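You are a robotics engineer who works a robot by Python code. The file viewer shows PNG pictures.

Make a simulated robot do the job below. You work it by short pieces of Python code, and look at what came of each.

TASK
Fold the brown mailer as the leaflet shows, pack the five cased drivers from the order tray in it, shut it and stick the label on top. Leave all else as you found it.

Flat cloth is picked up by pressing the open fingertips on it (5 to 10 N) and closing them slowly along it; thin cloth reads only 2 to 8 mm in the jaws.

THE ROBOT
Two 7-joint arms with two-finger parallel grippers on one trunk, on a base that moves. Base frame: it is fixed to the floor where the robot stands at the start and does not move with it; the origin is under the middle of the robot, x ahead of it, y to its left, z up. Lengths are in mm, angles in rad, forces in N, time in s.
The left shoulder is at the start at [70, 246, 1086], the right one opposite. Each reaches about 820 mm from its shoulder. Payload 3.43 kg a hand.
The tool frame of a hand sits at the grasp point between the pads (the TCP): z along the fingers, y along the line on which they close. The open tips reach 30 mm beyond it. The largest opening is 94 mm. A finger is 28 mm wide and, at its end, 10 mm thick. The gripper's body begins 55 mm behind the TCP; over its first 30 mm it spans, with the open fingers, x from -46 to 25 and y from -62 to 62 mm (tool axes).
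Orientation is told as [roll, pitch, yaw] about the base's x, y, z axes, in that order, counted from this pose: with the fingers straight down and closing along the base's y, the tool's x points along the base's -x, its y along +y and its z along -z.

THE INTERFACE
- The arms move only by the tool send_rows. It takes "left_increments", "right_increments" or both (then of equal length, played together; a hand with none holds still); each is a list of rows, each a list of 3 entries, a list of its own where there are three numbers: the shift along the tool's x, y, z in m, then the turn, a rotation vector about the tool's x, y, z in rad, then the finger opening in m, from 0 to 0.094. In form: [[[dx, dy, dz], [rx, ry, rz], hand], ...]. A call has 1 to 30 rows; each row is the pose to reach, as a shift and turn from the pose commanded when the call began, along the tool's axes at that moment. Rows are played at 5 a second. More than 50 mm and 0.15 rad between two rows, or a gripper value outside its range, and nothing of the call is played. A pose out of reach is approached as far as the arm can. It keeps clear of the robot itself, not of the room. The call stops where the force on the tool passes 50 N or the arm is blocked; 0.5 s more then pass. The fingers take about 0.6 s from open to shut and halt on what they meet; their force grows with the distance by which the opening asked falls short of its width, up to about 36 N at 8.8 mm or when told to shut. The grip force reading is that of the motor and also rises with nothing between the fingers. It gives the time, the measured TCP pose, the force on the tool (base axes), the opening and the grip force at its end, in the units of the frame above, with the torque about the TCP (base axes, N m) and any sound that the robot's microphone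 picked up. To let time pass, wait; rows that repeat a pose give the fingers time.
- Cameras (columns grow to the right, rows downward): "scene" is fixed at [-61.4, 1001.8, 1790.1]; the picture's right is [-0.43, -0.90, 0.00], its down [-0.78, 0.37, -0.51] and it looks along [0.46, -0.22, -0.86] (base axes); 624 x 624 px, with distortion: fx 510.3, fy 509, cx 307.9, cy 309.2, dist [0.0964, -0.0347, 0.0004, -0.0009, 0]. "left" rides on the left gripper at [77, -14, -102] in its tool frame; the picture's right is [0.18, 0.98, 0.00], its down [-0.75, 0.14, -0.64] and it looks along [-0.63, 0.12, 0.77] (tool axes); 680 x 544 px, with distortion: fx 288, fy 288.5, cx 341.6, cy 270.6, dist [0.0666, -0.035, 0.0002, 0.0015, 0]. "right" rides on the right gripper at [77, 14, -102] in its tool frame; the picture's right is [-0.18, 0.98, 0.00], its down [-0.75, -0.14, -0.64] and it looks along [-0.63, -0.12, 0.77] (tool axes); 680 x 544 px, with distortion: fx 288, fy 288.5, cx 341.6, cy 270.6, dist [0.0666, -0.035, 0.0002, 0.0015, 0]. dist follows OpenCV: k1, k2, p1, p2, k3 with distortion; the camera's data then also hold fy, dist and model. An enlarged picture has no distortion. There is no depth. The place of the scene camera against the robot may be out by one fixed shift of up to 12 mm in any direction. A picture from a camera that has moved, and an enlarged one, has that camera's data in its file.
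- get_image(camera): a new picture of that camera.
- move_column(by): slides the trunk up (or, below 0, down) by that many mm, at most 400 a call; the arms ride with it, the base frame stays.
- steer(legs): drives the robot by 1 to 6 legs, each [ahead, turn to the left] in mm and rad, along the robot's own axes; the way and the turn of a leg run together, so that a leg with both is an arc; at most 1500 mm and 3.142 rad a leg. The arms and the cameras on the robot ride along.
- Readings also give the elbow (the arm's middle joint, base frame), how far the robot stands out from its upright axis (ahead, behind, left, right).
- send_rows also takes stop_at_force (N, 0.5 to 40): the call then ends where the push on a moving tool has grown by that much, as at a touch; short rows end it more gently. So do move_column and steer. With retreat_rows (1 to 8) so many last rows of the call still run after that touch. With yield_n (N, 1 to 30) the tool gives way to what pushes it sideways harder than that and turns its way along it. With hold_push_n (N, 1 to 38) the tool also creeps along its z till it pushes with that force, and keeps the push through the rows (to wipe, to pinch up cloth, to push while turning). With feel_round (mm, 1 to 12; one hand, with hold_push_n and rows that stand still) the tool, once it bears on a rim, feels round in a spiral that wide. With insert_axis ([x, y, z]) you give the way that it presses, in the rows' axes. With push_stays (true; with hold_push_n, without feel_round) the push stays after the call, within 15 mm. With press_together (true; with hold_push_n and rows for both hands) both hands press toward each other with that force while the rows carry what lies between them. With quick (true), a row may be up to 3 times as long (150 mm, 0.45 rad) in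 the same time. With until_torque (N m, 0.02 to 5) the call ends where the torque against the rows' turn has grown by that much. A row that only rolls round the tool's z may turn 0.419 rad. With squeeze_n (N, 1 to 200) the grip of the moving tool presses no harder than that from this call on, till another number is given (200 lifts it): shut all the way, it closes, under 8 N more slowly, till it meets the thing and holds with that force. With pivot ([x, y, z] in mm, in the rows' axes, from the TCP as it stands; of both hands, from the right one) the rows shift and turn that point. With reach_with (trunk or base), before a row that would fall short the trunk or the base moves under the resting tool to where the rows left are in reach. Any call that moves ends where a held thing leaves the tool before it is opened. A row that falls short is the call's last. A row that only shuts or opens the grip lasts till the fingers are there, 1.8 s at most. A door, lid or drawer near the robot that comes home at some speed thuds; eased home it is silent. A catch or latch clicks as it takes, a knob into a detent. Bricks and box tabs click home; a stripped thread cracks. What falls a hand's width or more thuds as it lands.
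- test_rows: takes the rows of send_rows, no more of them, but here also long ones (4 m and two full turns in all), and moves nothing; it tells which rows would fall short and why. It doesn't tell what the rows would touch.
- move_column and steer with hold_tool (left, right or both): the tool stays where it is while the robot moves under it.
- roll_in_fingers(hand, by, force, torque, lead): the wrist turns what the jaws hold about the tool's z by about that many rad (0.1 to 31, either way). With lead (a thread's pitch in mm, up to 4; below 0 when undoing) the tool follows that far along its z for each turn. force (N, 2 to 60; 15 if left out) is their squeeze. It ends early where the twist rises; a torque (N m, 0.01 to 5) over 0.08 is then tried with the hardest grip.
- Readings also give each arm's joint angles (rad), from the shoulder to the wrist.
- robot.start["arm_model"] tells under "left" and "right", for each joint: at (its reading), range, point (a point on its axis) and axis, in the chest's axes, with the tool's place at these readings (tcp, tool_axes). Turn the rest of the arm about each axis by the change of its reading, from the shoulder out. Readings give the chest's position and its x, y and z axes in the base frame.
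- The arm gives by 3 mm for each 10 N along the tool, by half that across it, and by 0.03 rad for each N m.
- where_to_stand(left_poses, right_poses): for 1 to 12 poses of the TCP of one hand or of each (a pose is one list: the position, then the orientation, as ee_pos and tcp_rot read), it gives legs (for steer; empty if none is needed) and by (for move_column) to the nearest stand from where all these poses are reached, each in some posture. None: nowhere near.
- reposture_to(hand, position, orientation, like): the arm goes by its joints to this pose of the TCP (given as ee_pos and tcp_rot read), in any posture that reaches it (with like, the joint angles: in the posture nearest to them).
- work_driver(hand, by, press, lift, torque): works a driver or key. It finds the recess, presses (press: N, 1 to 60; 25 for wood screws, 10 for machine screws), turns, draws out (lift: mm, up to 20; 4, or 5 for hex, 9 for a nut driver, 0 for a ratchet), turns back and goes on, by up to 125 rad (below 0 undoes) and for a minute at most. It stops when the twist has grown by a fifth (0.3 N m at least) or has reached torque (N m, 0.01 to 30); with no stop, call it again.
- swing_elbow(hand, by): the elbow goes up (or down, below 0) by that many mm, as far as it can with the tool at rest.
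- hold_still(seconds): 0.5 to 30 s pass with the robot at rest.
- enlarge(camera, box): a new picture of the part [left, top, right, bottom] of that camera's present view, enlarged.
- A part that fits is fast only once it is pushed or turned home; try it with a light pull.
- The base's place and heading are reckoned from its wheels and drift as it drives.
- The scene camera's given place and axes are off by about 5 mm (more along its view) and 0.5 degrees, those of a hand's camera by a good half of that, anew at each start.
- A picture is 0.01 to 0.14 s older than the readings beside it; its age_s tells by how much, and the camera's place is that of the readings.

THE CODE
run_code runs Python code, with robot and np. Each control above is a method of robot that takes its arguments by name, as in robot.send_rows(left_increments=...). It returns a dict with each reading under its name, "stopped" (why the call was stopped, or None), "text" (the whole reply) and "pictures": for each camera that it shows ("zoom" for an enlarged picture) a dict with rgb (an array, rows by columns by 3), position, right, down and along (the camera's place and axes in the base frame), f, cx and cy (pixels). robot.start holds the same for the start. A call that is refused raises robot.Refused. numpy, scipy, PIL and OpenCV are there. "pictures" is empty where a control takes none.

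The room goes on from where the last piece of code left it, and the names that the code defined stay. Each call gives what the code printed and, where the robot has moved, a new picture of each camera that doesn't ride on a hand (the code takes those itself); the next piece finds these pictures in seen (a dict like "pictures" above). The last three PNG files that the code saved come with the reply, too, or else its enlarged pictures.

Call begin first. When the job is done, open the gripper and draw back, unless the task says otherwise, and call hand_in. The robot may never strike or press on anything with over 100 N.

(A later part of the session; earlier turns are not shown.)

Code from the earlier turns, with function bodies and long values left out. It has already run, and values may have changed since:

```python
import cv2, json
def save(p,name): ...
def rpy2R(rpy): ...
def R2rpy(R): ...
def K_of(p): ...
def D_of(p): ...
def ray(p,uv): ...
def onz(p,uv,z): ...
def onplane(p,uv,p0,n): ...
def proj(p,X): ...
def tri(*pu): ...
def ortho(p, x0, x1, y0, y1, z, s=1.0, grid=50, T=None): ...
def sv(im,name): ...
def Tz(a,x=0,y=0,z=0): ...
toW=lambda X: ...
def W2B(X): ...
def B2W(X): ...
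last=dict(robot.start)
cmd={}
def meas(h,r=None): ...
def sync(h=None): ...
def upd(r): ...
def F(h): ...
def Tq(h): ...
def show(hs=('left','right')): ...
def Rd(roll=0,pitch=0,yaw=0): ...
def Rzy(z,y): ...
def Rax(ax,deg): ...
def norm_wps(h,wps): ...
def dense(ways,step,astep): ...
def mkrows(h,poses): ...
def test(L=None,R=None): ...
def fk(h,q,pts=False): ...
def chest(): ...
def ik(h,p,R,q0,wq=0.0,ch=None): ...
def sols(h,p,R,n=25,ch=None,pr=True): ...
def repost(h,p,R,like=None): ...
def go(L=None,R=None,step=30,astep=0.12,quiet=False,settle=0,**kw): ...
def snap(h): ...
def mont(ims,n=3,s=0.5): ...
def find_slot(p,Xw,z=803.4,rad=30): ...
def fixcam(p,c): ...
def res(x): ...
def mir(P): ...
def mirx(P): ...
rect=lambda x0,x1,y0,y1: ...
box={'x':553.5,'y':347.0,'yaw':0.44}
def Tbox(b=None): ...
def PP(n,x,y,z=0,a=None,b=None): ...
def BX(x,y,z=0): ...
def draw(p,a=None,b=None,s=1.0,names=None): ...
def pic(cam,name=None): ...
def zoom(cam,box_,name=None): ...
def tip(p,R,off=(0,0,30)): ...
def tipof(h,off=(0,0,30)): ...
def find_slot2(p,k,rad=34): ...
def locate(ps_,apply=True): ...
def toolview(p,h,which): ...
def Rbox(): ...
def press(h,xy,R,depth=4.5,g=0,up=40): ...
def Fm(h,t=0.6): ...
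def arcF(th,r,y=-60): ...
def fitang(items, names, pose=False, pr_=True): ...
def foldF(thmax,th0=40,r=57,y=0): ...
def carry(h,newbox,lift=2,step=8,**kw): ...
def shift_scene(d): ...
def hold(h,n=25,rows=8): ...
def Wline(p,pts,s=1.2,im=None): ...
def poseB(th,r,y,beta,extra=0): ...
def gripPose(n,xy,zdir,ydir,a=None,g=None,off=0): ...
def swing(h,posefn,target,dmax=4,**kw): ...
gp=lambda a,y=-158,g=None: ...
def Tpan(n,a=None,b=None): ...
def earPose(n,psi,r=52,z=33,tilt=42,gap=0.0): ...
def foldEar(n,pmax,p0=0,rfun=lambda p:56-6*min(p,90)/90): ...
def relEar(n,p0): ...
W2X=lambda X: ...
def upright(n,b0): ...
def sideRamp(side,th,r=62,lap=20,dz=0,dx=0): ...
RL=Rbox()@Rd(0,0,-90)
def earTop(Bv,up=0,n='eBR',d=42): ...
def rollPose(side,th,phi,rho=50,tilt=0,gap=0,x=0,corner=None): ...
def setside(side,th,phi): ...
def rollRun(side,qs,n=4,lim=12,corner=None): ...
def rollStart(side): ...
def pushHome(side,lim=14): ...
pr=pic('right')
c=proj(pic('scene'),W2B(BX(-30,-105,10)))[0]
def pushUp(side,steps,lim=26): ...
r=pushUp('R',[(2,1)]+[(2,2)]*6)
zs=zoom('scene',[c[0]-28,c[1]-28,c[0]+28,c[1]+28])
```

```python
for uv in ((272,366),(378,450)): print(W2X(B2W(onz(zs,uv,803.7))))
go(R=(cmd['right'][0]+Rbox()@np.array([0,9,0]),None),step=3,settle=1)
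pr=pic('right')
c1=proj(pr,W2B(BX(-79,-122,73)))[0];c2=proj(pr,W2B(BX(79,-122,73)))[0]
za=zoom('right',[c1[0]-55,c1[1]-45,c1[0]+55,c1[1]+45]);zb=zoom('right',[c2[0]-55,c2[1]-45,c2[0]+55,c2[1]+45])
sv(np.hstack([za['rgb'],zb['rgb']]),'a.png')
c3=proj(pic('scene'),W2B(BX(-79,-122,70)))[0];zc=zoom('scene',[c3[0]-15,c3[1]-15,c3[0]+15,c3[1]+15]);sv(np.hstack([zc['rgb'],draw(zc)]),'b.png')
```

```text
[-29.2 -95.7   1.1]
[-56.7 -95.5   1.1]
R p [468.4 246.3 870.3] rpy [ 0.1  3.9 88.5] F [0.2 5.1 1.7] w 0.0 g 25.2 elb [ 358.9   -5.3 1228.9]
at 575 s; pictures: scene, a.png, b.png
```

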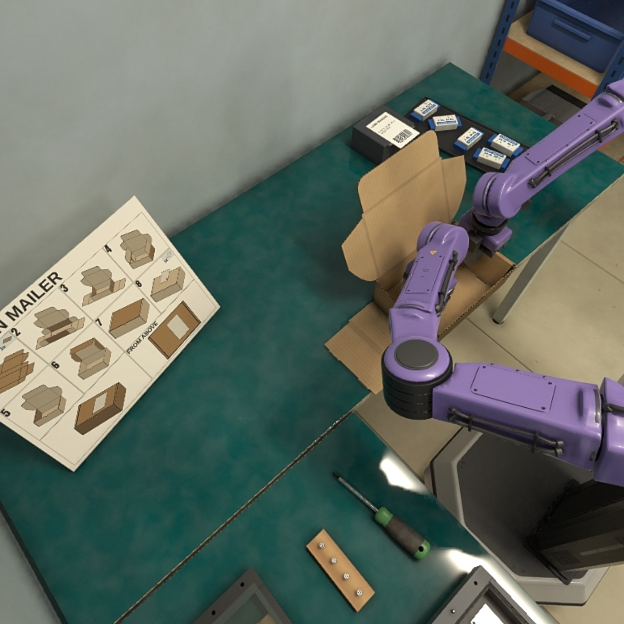

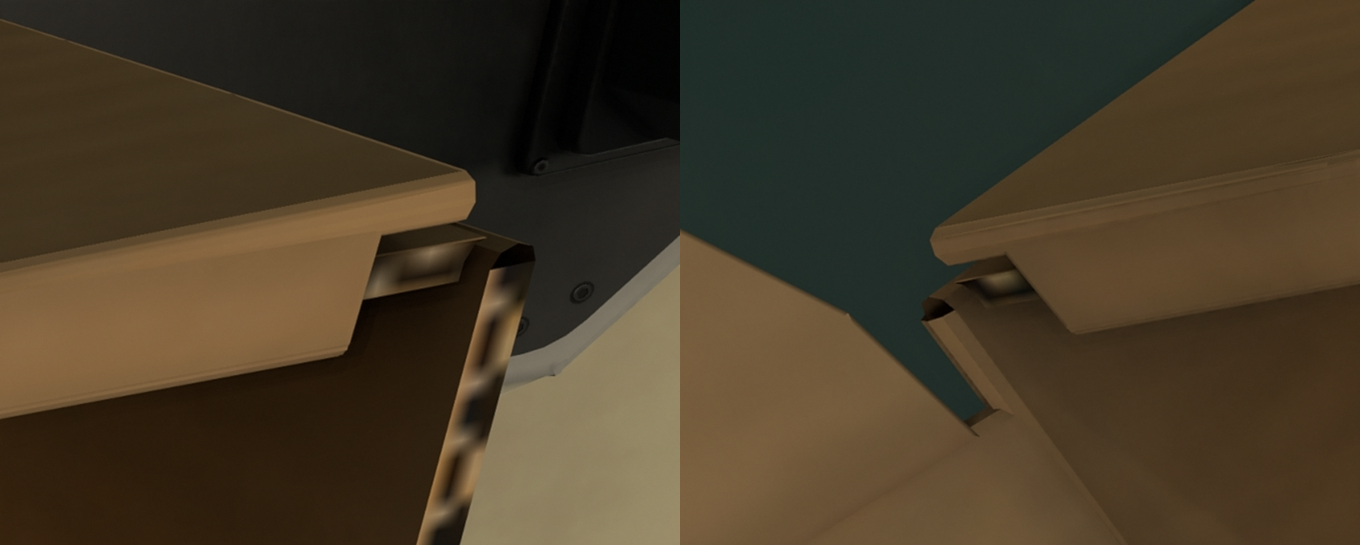

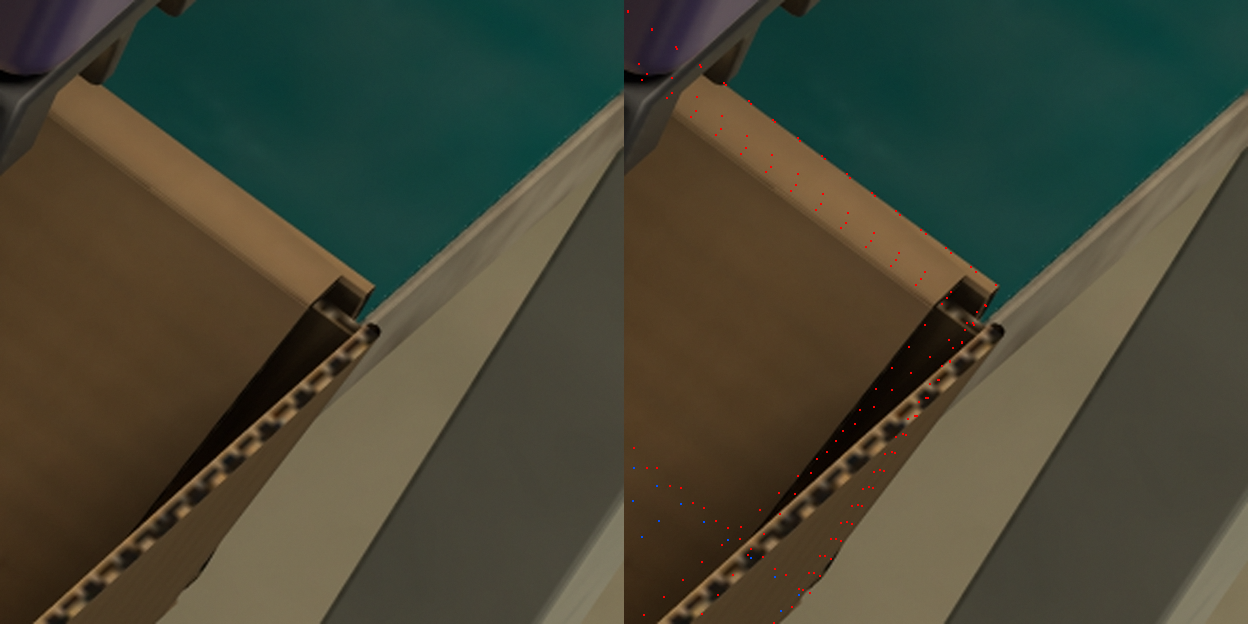

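```python
Rr=cmd['right'][1];OC=(14,0,30)
go(R=[(tip(BX(0,-101,28),Rr,OC),Rr),(tip(BX(0,-96,12),Rr,OC),Rr),(tip(BX(0,-96,6),Rr,OC),Rr)],step=4,settle=1)
print(W2X(tipof('right',OC)))
r=pushUp('R',[(2.5,0.3)]*10,lim=24)
zs=zoom('scene',[c[0]-28,c[1]-28,c[0]+28,c[1]+28]);sv(np.hstack([zs['rgb'],draw(zs)]),'a.png')
```

```text
R p [470.1 260.4 836.4] rpy [ 0.1  4.3 88.5] F [0.6 1.1 0.1] w 0.0 g 26.0 elb [ 364.    12.4 1205.3]
[ -0.8 -94.6   4.9]
[ -0.4 -96.    5.8] [0.4 3.4 1.3] [ 0.4  1.6 21.4]
[ -1.1 -97.3   6. ] [-0.1  6.1  1.2] [ 1.3  0.4 20.8]
[ -1.  -98.2   8.3] [-0.   8.6  3.2] [ 2.3 -1.1 21.1]
[ -1.1 -98.4   8.8] [ 1.2 13.7  4.2] [ 0.9 -0.7 21.5]
[   0.  -101.1    9.2] [-0.9 14.1  4.9] [ 1.8 -0.2 21.4]
[  -1.1 -103.5    9.9] [-0.3 15.1  3.9] [ 1.3 -1.4 21.1]
STOP stopped in row 2 (left hand): the force on the tool passed its limit at 65 N (the readings are from after the 
[   1.9 -106.8    9.8] [-0.1  0.4  0.6] [-1.1  1.4  2.1]
[   1.1 -106.6   10.4] [-0.2  3.1 -0.3] [-0.5 -1.3  1.5]
[   0.6 -108.2    9.9] [0.7 1.9 0.6] [-0.6  0.3  2.8]
[  -1.3 -111.4   11. ] [0.6 2.8 1.4] [-1.8  1.1  3.6]
at 583 s; hardest force stop 65 N; pictures: scene, a.png
```

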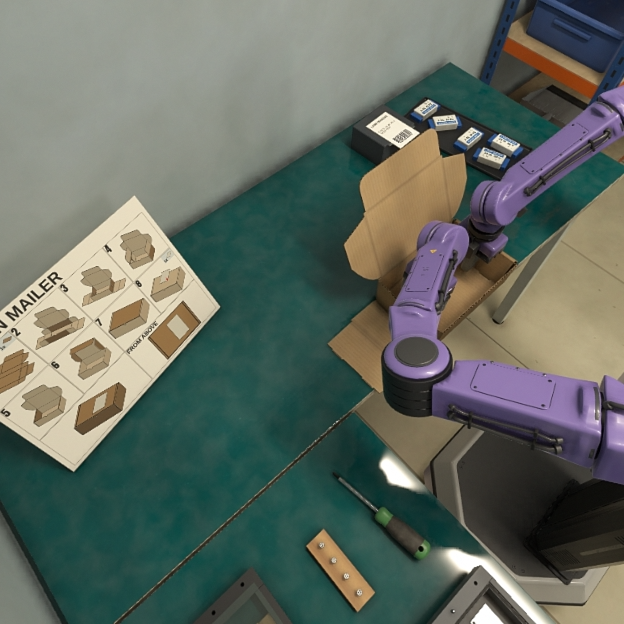

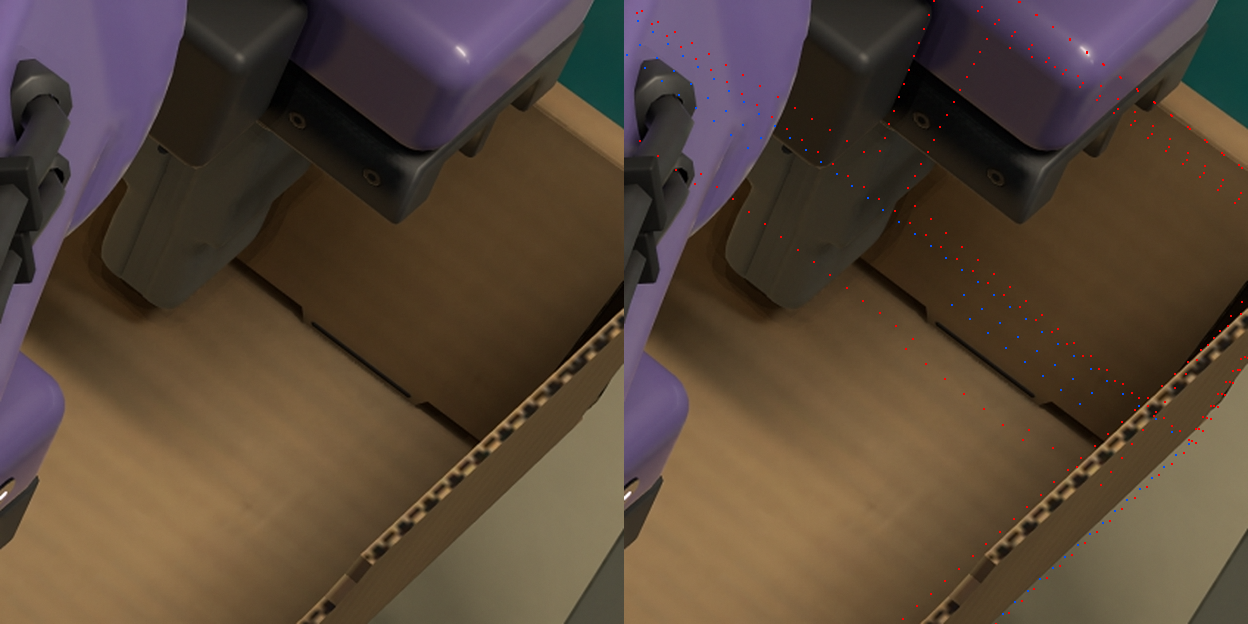

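```python
print(last['stops so far'],[l for l in last['text'].split('\n') if 'stop' in l])
sync();pl=pic('left');box['y']-=10;locate([pl]);sv(draw(pl,s=1.2),'a.png')
hold('left',10,rows=6)
Rr=cmd['right'][1];t0=W2X(tipof('right',OC));print(t0)
for y,z in ((-95,18),(-88,24),(-80,34),(-74,48)):
    go(R=(tip(BX(0,y,z),Rr,OC),Rr),step=4,quiet=True);print(y,z,Fm('right',0.5))
zs=zoom('scene',[440,200,540,300]);sv(draw(zs,s=1.3),'b.png')
```

```text
2, the hardest at 65 N ['stops so far: 2, the hardest at 65 N']
slots []
hold left [-0.4  2.   9.5] None
[  -2.1 -101.4   11.2]
-95 18 [-0.4  1.6  0.8]
-88 24 [-0.5  1.2  0.8]
-80 34 [-0.2  0.6  0. ]
-74 48 [ 0.3  0.9 -0.2]
at 592 s; pictures: scene, a.png, b.png
```

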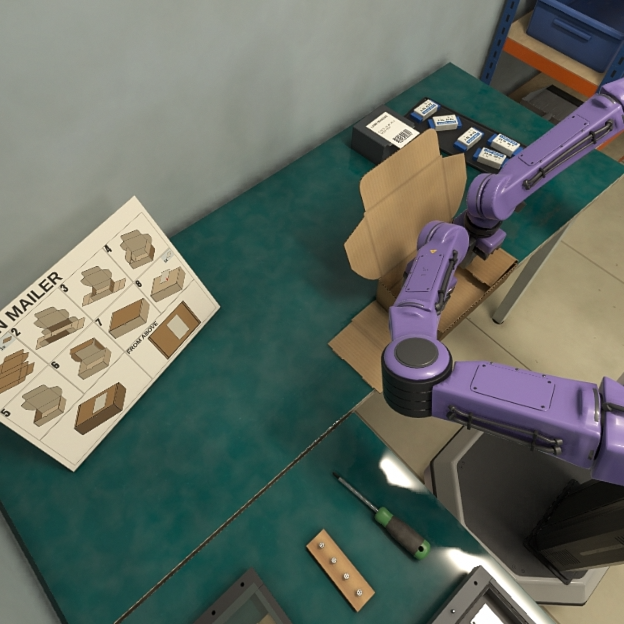

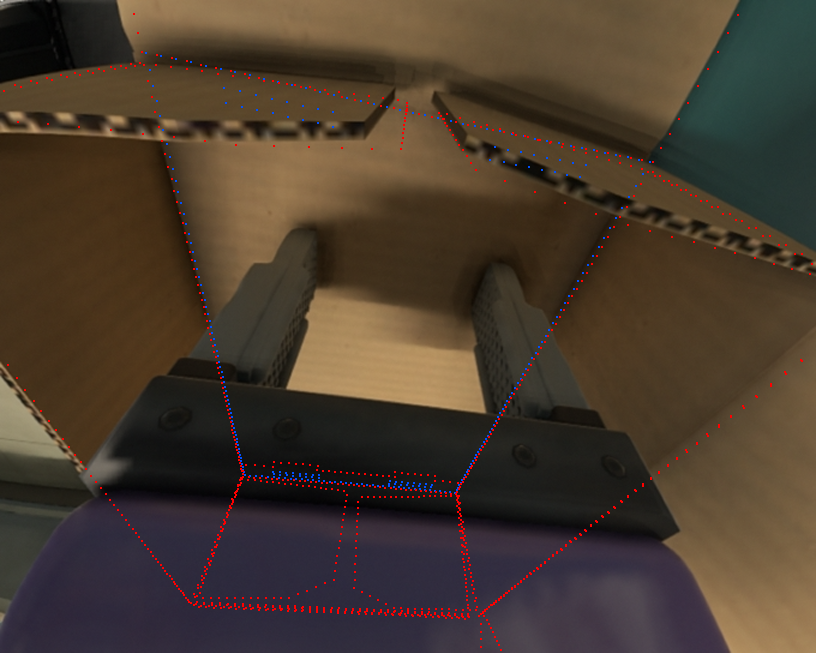

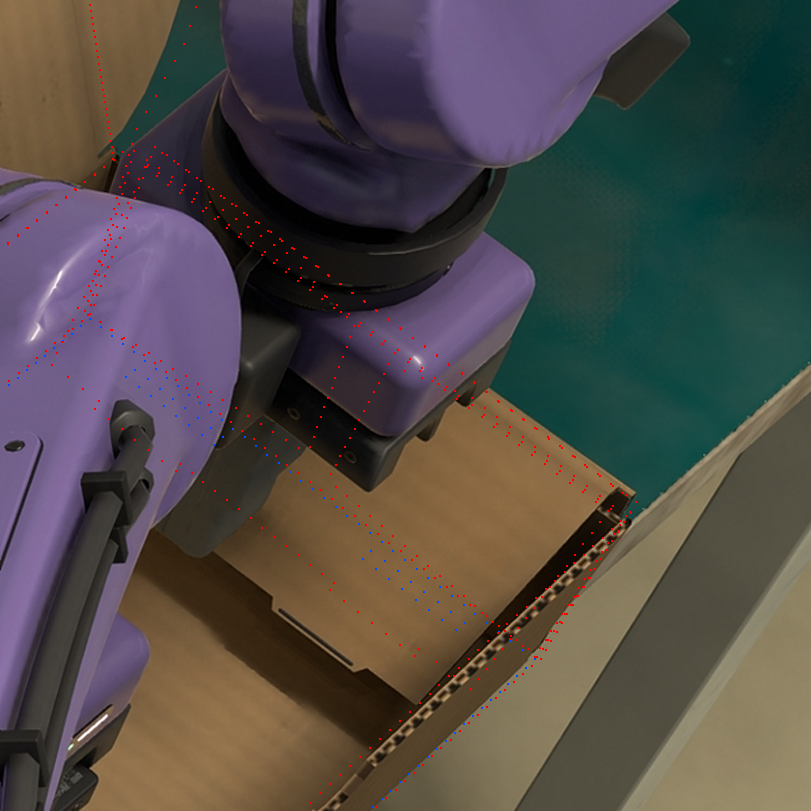

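```python
for y,z in ((-72,58),(-72,68),(-74,80),(-78,95),(-82,115)):
    go(R=(tip(BX(0,y,z),Rr,OC),Rr),step=4,quiet=True);print(y,z,Fm('right',0.5))
setside('R',85,110)
zs=zoom('scene',[440,200,540,300]);sv(draw(zs,s=1.3),'a.png');pr=pic('right');sv(draw(pr,s=1.2),'b.png')
```

```text
-72 58 [ 0.3 -0.4  0.5]
-72 68 [-0.9  0.1 -0.6]
-74 80 [-0.3  1.  -0.4]
-78 95 [-0.6  0.3 -0.5]
-82 115 [ 0.   0.1 -0.2]
at 601 s; pictures: scene, a.png, b.png
```

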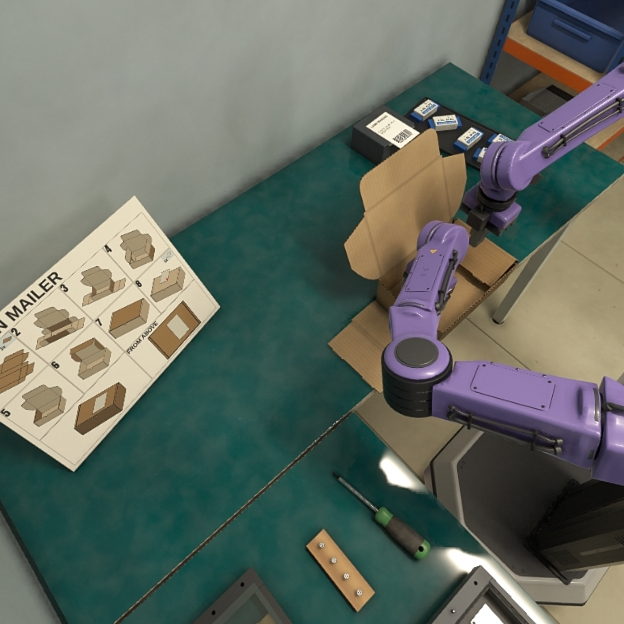

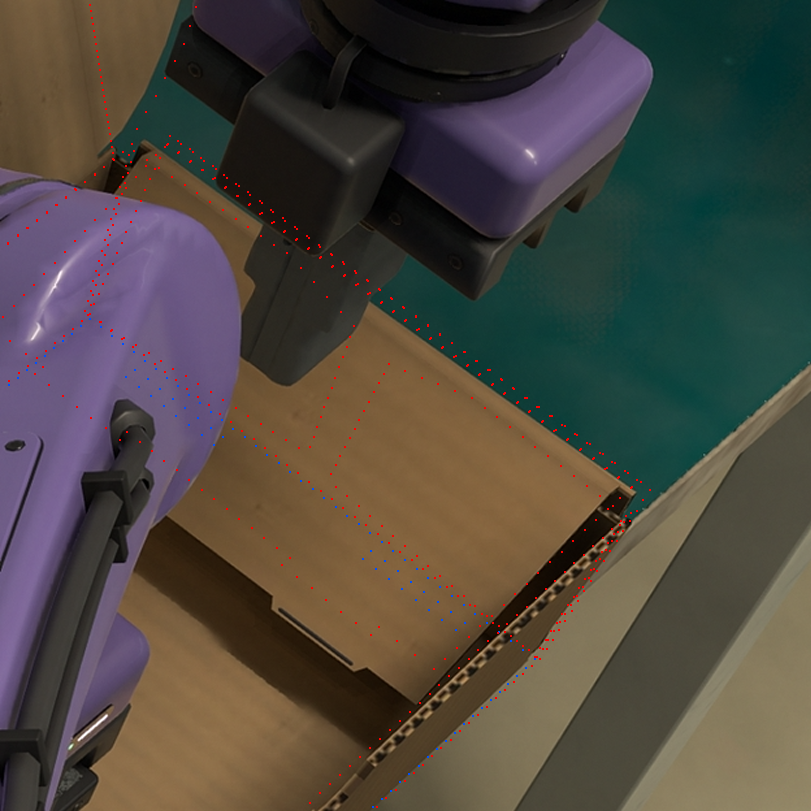

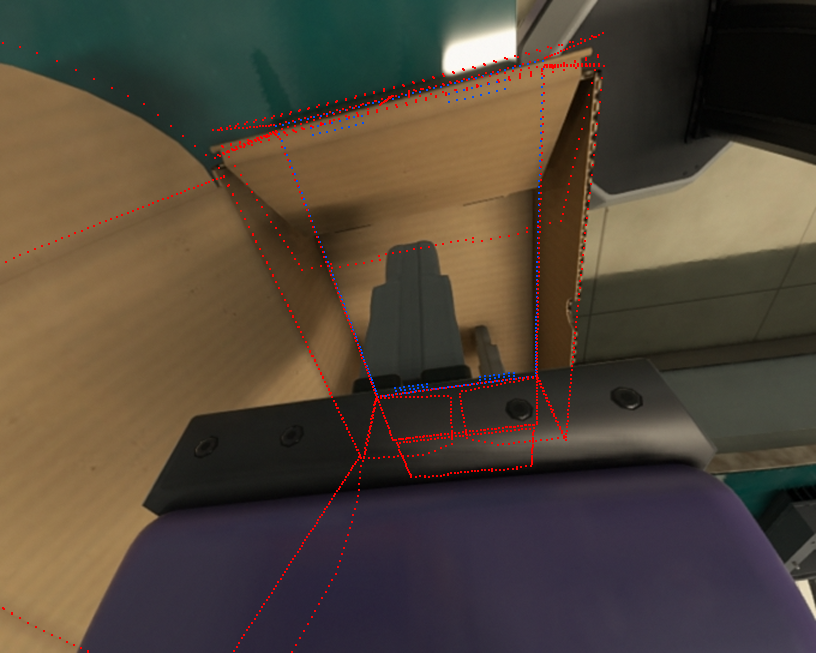

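```python
setside('R',90,135)
go(L=[(cmd['left'][0]+[0,0,15],None),(tip(BX(5,70,120),RL),RL)],R=(tip(BX(0,-110,140),Rd(0,0,45)),Rd(0,0,45)),step=15,quiet=True)
R_=Rd(0,12,0);go(L=([470,440,980],R_,94),R=([470,220,980],R_,94),settle=3,quiet=True)
pl=pic('left');pr=pic('right');locate([pl,pr]);sv(draw(pl,s=1.2),'a.png');sv(draw(pr,s=1.2),'b.png')
```

```text
box [473.3 329.3  -0.6] [2, 3, 2, 3] res 0.6
at 608 s; pictures: scene, a.png, b.png
```

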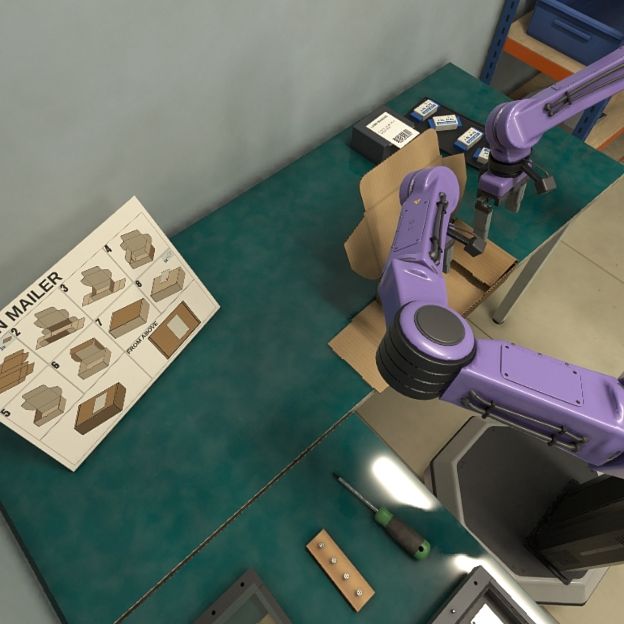

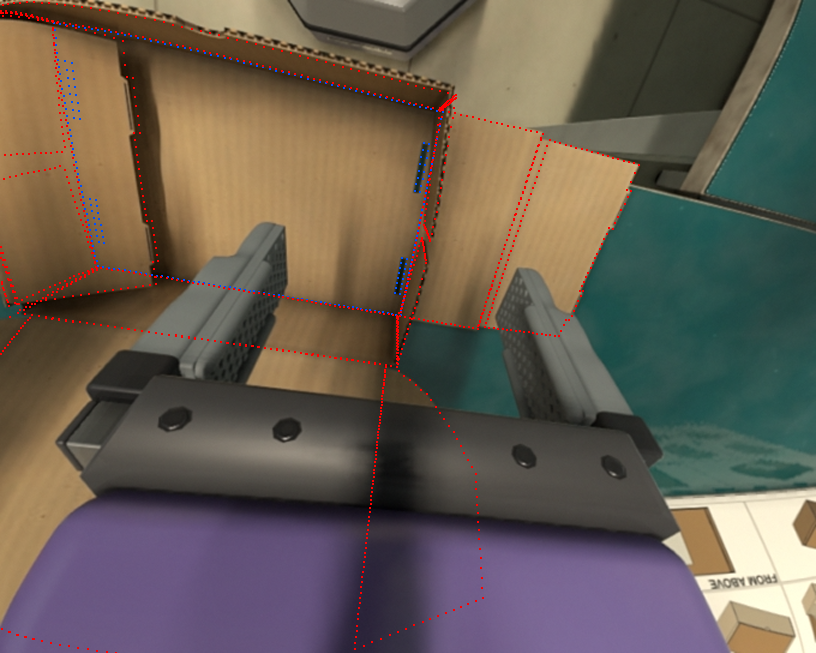

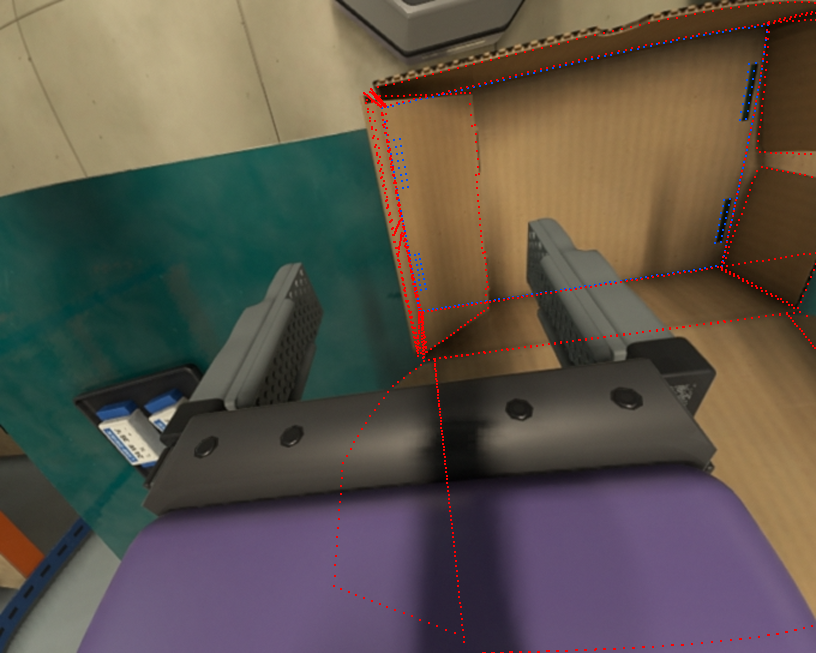

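```python
def pinchPose(side,yi,yo,z,x=0):
    s=1 if side=='L' else -1;R=Rbox()@Rd(0,0,0)
    return (tip(BX(x,s*(yi+yo)/2,z),R),R,max(0,yo-yi))
def pinchDown(side):
    h='left' if side=='L' else 'right'
    go(**{side:[pinchPose(side,68,138,110),pinchPose(side,68,138,45),pinchPose(side,70,134,30)]},step=12,settle=1,squeeze_n=200)
    for yi,z in ((75,23.5),(80,19),(85,15.5),(90,12.5),(95,9.5),(99,7.5)):
        go(**{side:pinchPose(side,yi,132,z)},step=4,quiet=True,settle=1);print(yi,last[h+'_width'],last[h+'_grasp_force'],F(h))
go(L=([470,520,980],None),quiet=True)
pinchDown('R')
for yi in (103,107,111):
    r=go(R=pinchPose('R',yi,131,7),step=4,quiet=True,settle=3);print(yi,last['right_width'],last['right_grasp_force'],F('right'))
pr=pic('right','a.png');zs=zoom('scene',[440,200,540,300],'b.png')
```

```text
R p [471.6 225.2 864.1] rpy [-0.3  0.  -0.6] F [-0.  -0.1  0.2] w 63.6 g 0.0 elb [ 352.2   14.9 1285.4]
75 56.5 0.1 [-1.   0.3  1. ]
80 51.7 0.4 [-0.1  0.7 -0.1]
85 46.8 0.2 [0.9 0.5 0.9]
90 41.6 0.1 [-1.4  0.6  0.9]
95 37.2 0.2 [0.3 0.7 0.8]
99 33.2 0.9 [0.6 1.1 0.6]
103 28.9 3.6 [-0.7  1.2  3.4]
107 26.0 7.8 [-1.   1.9  3.4]
111 22.2 11.3 [-0.3  1.9  2.9]
at 620 s; pictures: scene, a.png, b.png
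```

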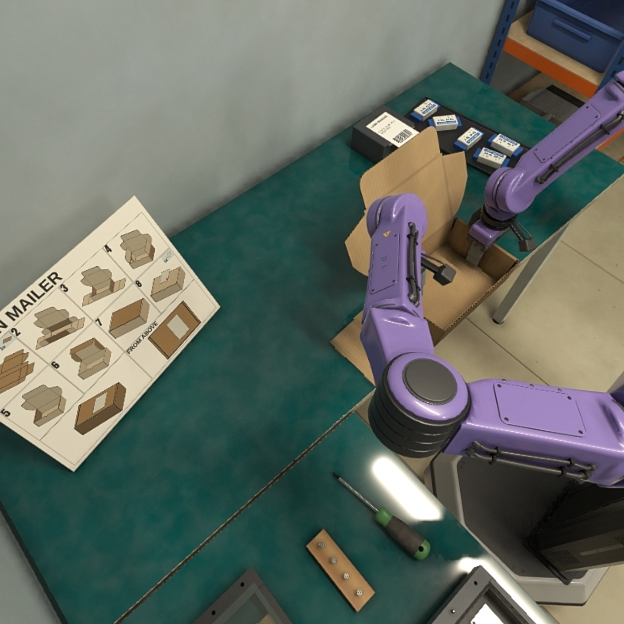

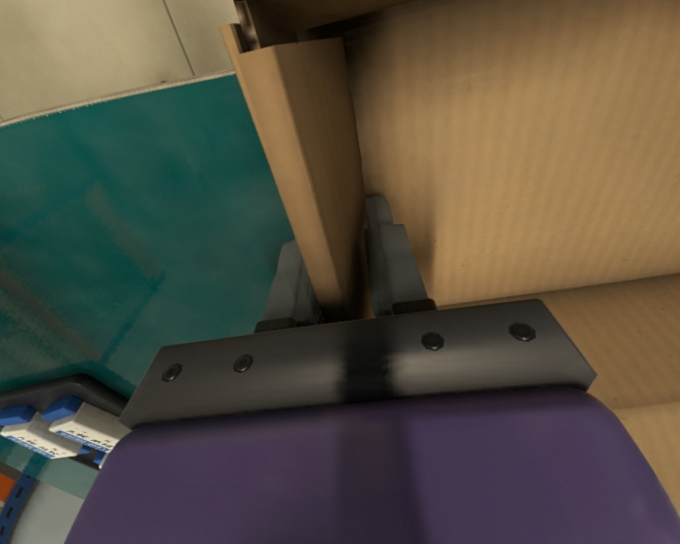

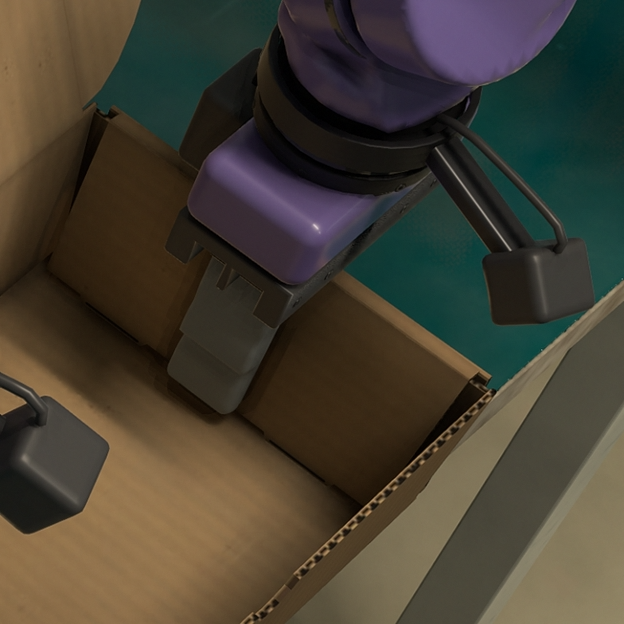

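```python
for yi,yo in ((115,131),(118,130),(121,129),(123.5,123.5)):
    r=go(R=pinchPose('R',yi,yo,7),step=4,quiet=True,settle=3);print(yi,last['right_width'],last['right_grasp_force'],F('right'),[l for l in r['text'].split('\n') if ':' not in l or 'sound' in l])
pr=pic('right','a.png');zs=zoom('scene',[440,200,540,300],'b.png')
```

```text
115 19.3 14.4 [-0.8  2.7  2.7] []
118 16.6 19.8 [0.2 1.5 3.4] []
121 13.7 20.9 [-2.  -0.9  3.6] []
123.5 12.9 36.4 [-1.3 -1.9  3.4] []
at 624 s; pictures: scene, a.png, b.png
```

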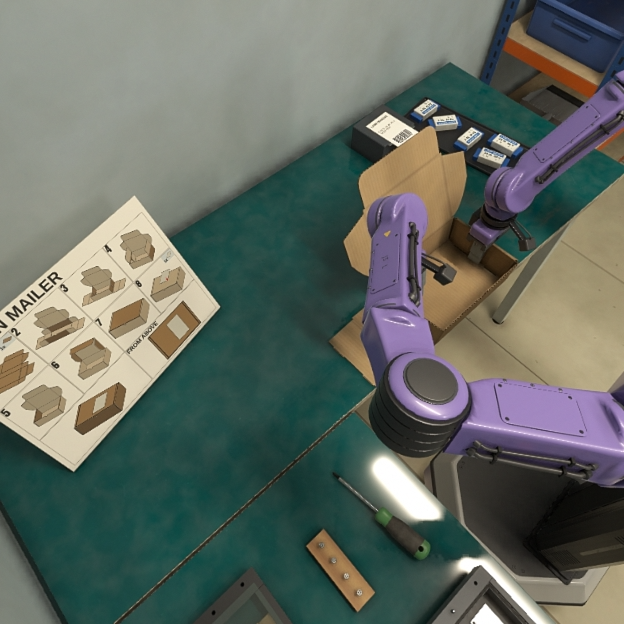

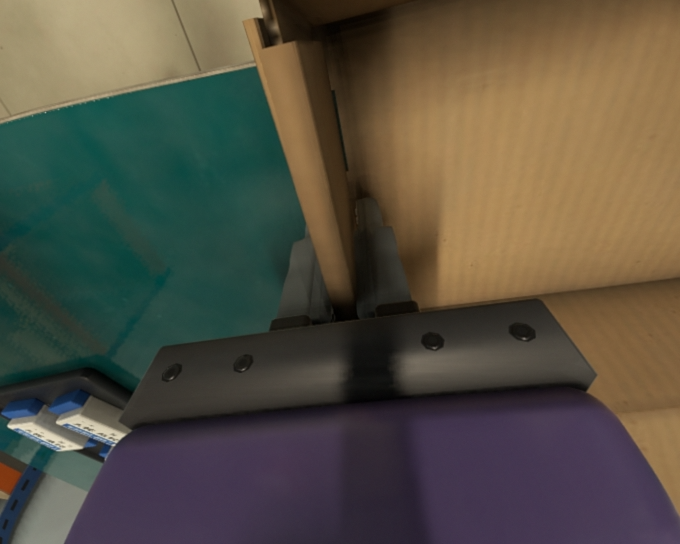

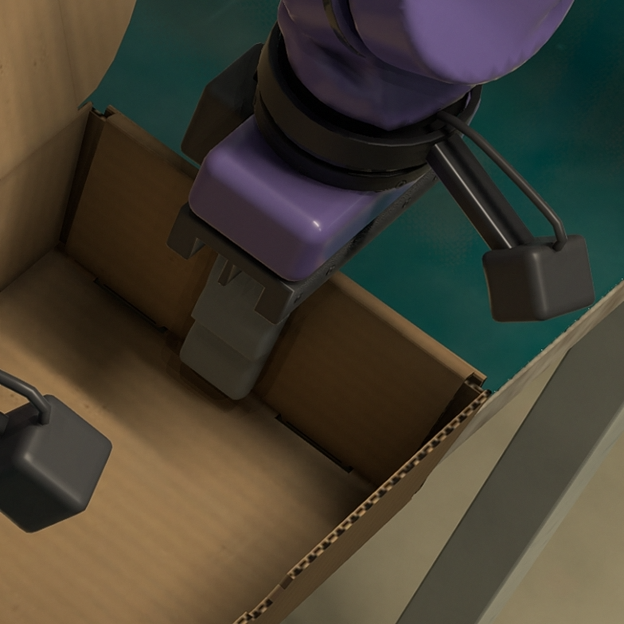

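```python
print([k for k in last if k not in robot.start])
for w in (17,22,30):
    r=go(R=(None,None,w),settle=3,quiet=True);print(last['right_width'],last['right_grasp_force'],F('right'))
go(R=(cmd['right'][0]+[0,0,100],None),step=12,quiet=True)
go(R=(tip(BX(10,-20,130),Rd(-25,10,0)),Rd(-25,10,0),94),settle=2,quiet=True)
pr=pic('right','a.png');setside('R',90,180)
c1=proj(pr,W2B(BX(0,-119,0)))[0];zr=zoom('right',[c1[0]-110,c1[1]-110,c1[0]+110,c1[1]+110],'b.png')
```

```text
['left hand out of reach, approached as far as the arm can', "left joints allow a turn about the tool's z of", "right joints allow a turn about the tool's z of", 'stopped in row 12 (right hand)', 'left_mean force', 'right_mean force', 'right hand out of reach, approached as far as the arm can', 'stopped in row 8 (right hand)', 'left_still pressing with', 'stops so far', 'stopped in row 1 (left hand)', 'stopped in row 2 (left hand)']
17.3 2.3 [ 0.4 -0.3  0.6]
21.8 0.1 [-0.2  0.9 -0.3]
29.4 0.4 [ 0.6 -0.7  0.6]
at 631 s; pictures: scene, a.png, b.png
```

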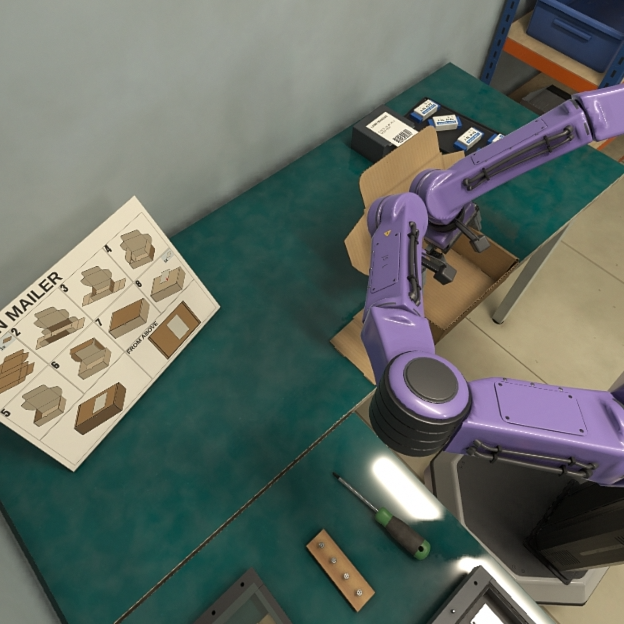

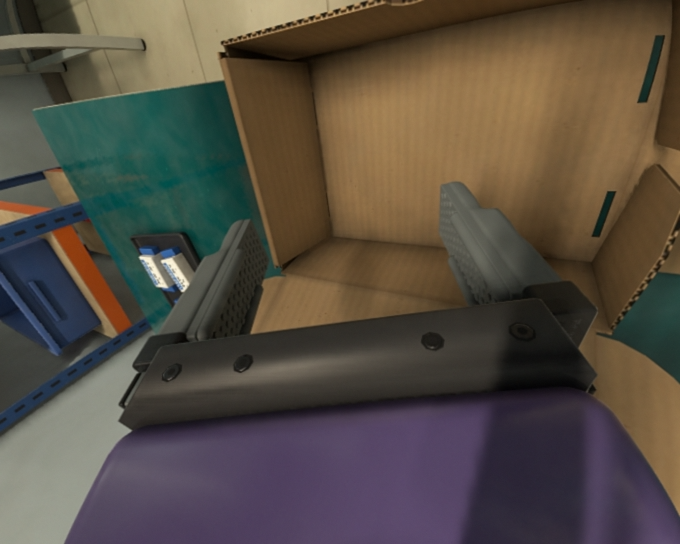

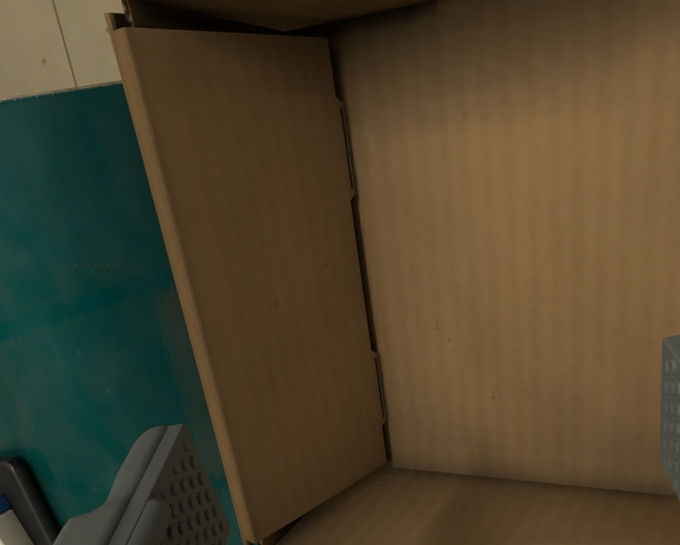

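```python
pl=pic('left');zs=zoom('scene',[440,200,540,300]);locate([pr,pl])
for uv in ((343,104),(356,195),(378,354),(385,422)): print(W2X(B2W(onz(zr,uv,803.7))))
setside('R',90,170)
c3=proj(pic('scene'),W2B(BX(-79,-122,70)))[0];zc=zoom('scene',[c3[0]-15,c3[1]-15,c3[0]+15,c3[1]+15]);sv(np.hstack([zc['rgb'],draw(zc)]),'a.png')
sv(draw(zr,s=1.3),'b.png')
c1=proj(pr,W2B(BX(-43,-108,0)))[0];zr2=zoom('right',[c1[0]-30,c1[1]-35,c1[0]+30,c1[1]+35],'c.png')
```

```text
box [475.6 323.4  -0.8] [2, 3] res 0.2
[ -55.9 -100.9    1.1]
[ -27.5 -100.5    1.1]
[  30.6 -100.1    1.1]
[  59.5 -101.     1.1]
at 631 s; pictures: a.png, b.png, c.png
```

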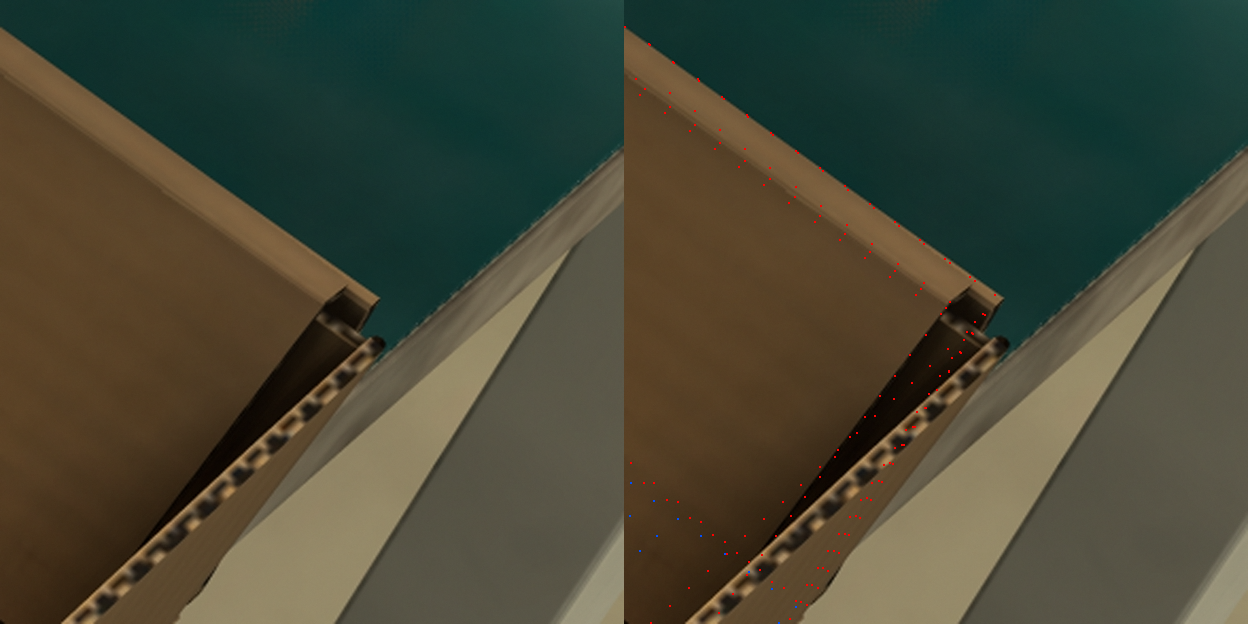

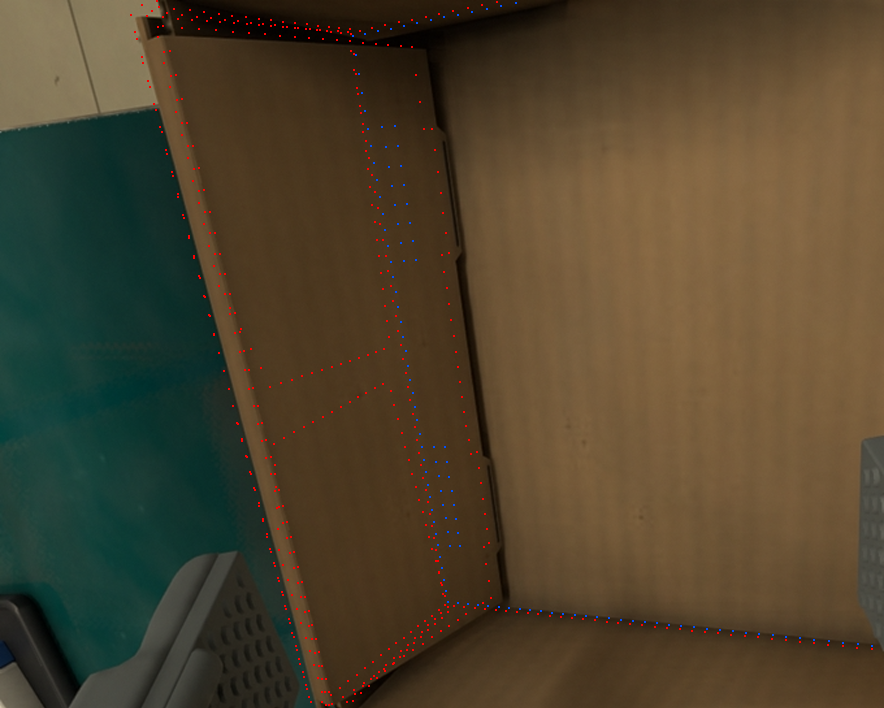

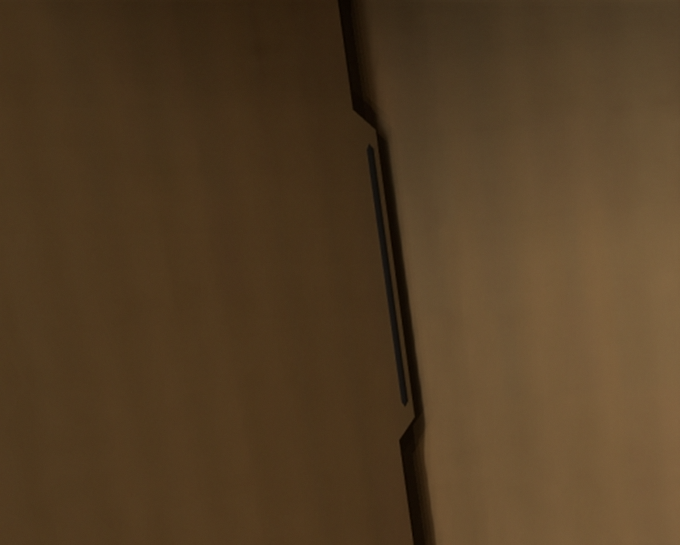

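```python
def sounds(r): return [l for l in r['text'].split('\n') if not any(l.startswith(k) for k in ('time','left_','right_','left j','right j','trunk','robot','stands','chest','stops so'))]
go(R=[(tip(BX(0,-100,130),Rd(0,0,0)),Rd(0,0,0),50),pinchPose('R',90,138,100),pinchPose('R',90,136,14)],step=12,settle=1)
for yi,yo,z in ((98,133,14),(104,132,14),(109,131,14),(113,130.5,13),(116,130.5,11),(119,130,9),(121,129,7),(123,127,5)):
    r=go(R=pinchPose('R',yi,yo,z),step=2,quiet=True,settle=2);print(yi,z,last['right_width'],last['right_grasp_force'],F('right'),W2X(tipof('right')),sounds(r))
    if F('right')[2]>30: break
pr=pic('right','a.png');zs=zoom('scene',[440,200,540,300],'b.png')
```

```text
R p [476.8 209.4 847.3] rpy [-0.5  0.1 -0.8] F [-0.4 -0.6  0.7] w 46.5 g 0.1 elb [ 351.9    7.5 1274.6]
98 14 35.4 0.0 [-0.1 -0.6  0.7] [   1.9 -116.6   14.4] []
104 14 28.6 0.8 [0.3 0.5 0.2] [   1.4 -119.6   14.4] []
109 14 22.6 0.1 [0.9 0.1 0.3] [   0.7 -120.7   13.3] []
113 13 17.8 1.6 [0.5 1.5 2. ] [   0.6 -122.8   13.5] []
116 11 15.8 6.2 [0.1 1.9 7.3] [   0.7 -123.1   13.2] []
119 9 14.4 13.2 [-1.4  3.3  8.5] [   0.6 -123.7   13.1] []
121 7 13.4 18.6 [ 0.8  4.9 11.8] [   0.9 -124.8   13.9] []
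123 5 12.8 35.8 [ 0.2  2.9 18. ] [   1.1 -125.3   13.9] []
at 643 s; pictures: scene, a.png, b.png
```

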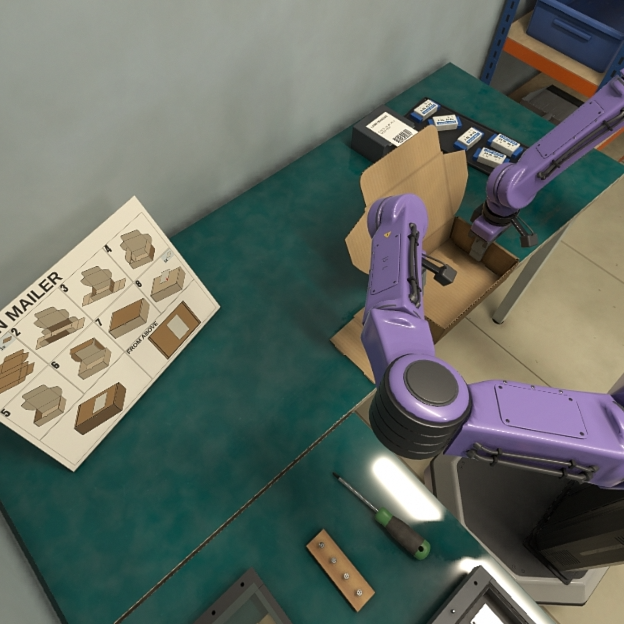

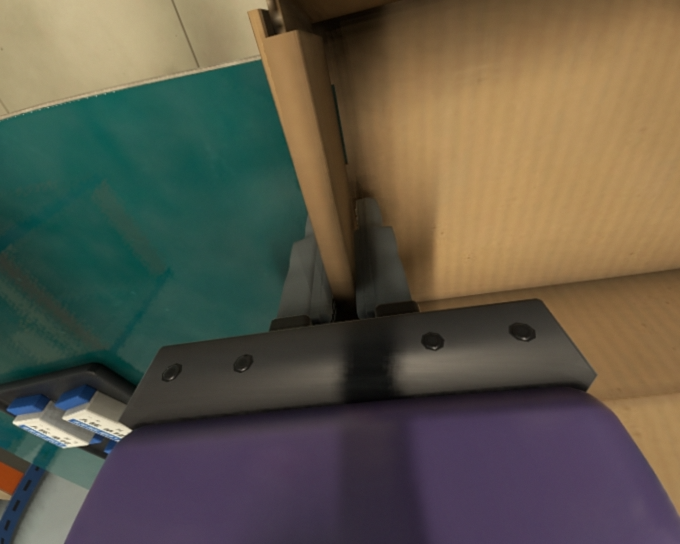

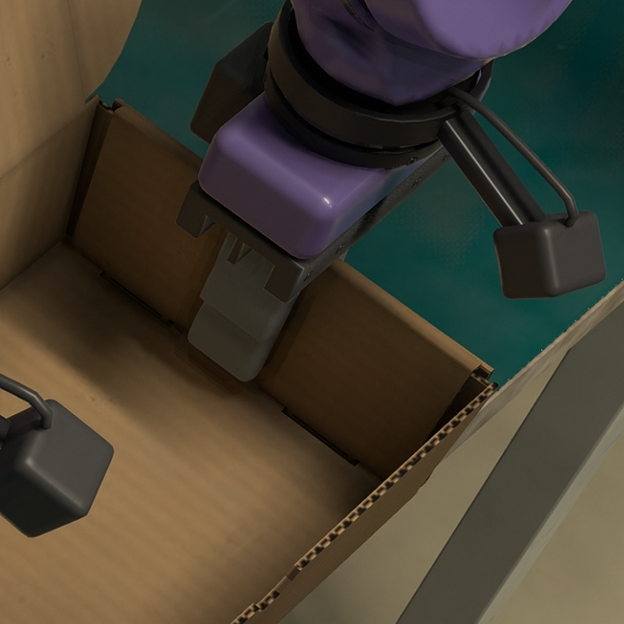

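```python
go(R=pinchPose('R',124.5,124.5,12.5),step=2,settle=2)
def tabpics(side='R',x=-43):
    s=1 if side=='L' else -1;h='left' if side=='L' else 'right'
    c3=proj(pic('scene'),W2B(BX(x,s*119,0)))[0];zc=zoom('scene',[c3[0]-14,c3[1]-14,c3[0]+14,c3[1]+14])
    c1=proj(pic(h),W2B(BX(x,s*119,0)))[0];zr=zoom(h,[c1[0]-55,c1[1]-55,c1[0]+55,c1[1]+55])
    g=lambda im:np.clip(255*(im/255.)**0.6*1.15,0,255).astype(np.uint8)
    return np.hstack([g(zc['rgb']),cv2.resize(g(zr['rgb']),(780,624))])
sv(tabpics(),'a.png')
go(R=(None,None,8),settle=3);sv(tabpics(),'b.png')
go(R=(None,None,12.5),settle=3);sv(tabpics(),'c.png')
```

```text
R p [472.8 196.9 845.6] rpy [ 0.  -0.1 -0.6] F [-3.3 -0.4  2.4] w 12.8 g 36.1 elb [ 348.1    2.5 1279.3]
R p [473.  196.8 845.6] rpy [ 0.  -0.1 -0.6] F [ 0.3 -0.2  0. ] w 13.2 g 19.2 elb [ 351.3    0.5 1279.6]
R p [473.1 196.7 845.6] rpy [ 0.  -0.1 -0.5] F [-0.2 -0.3  0.2] w 13.6 g 5.7 elb [ 351.3    0.5 1279.6]
at 647 s; pictures: scene, a.png, b.png, c.png
```

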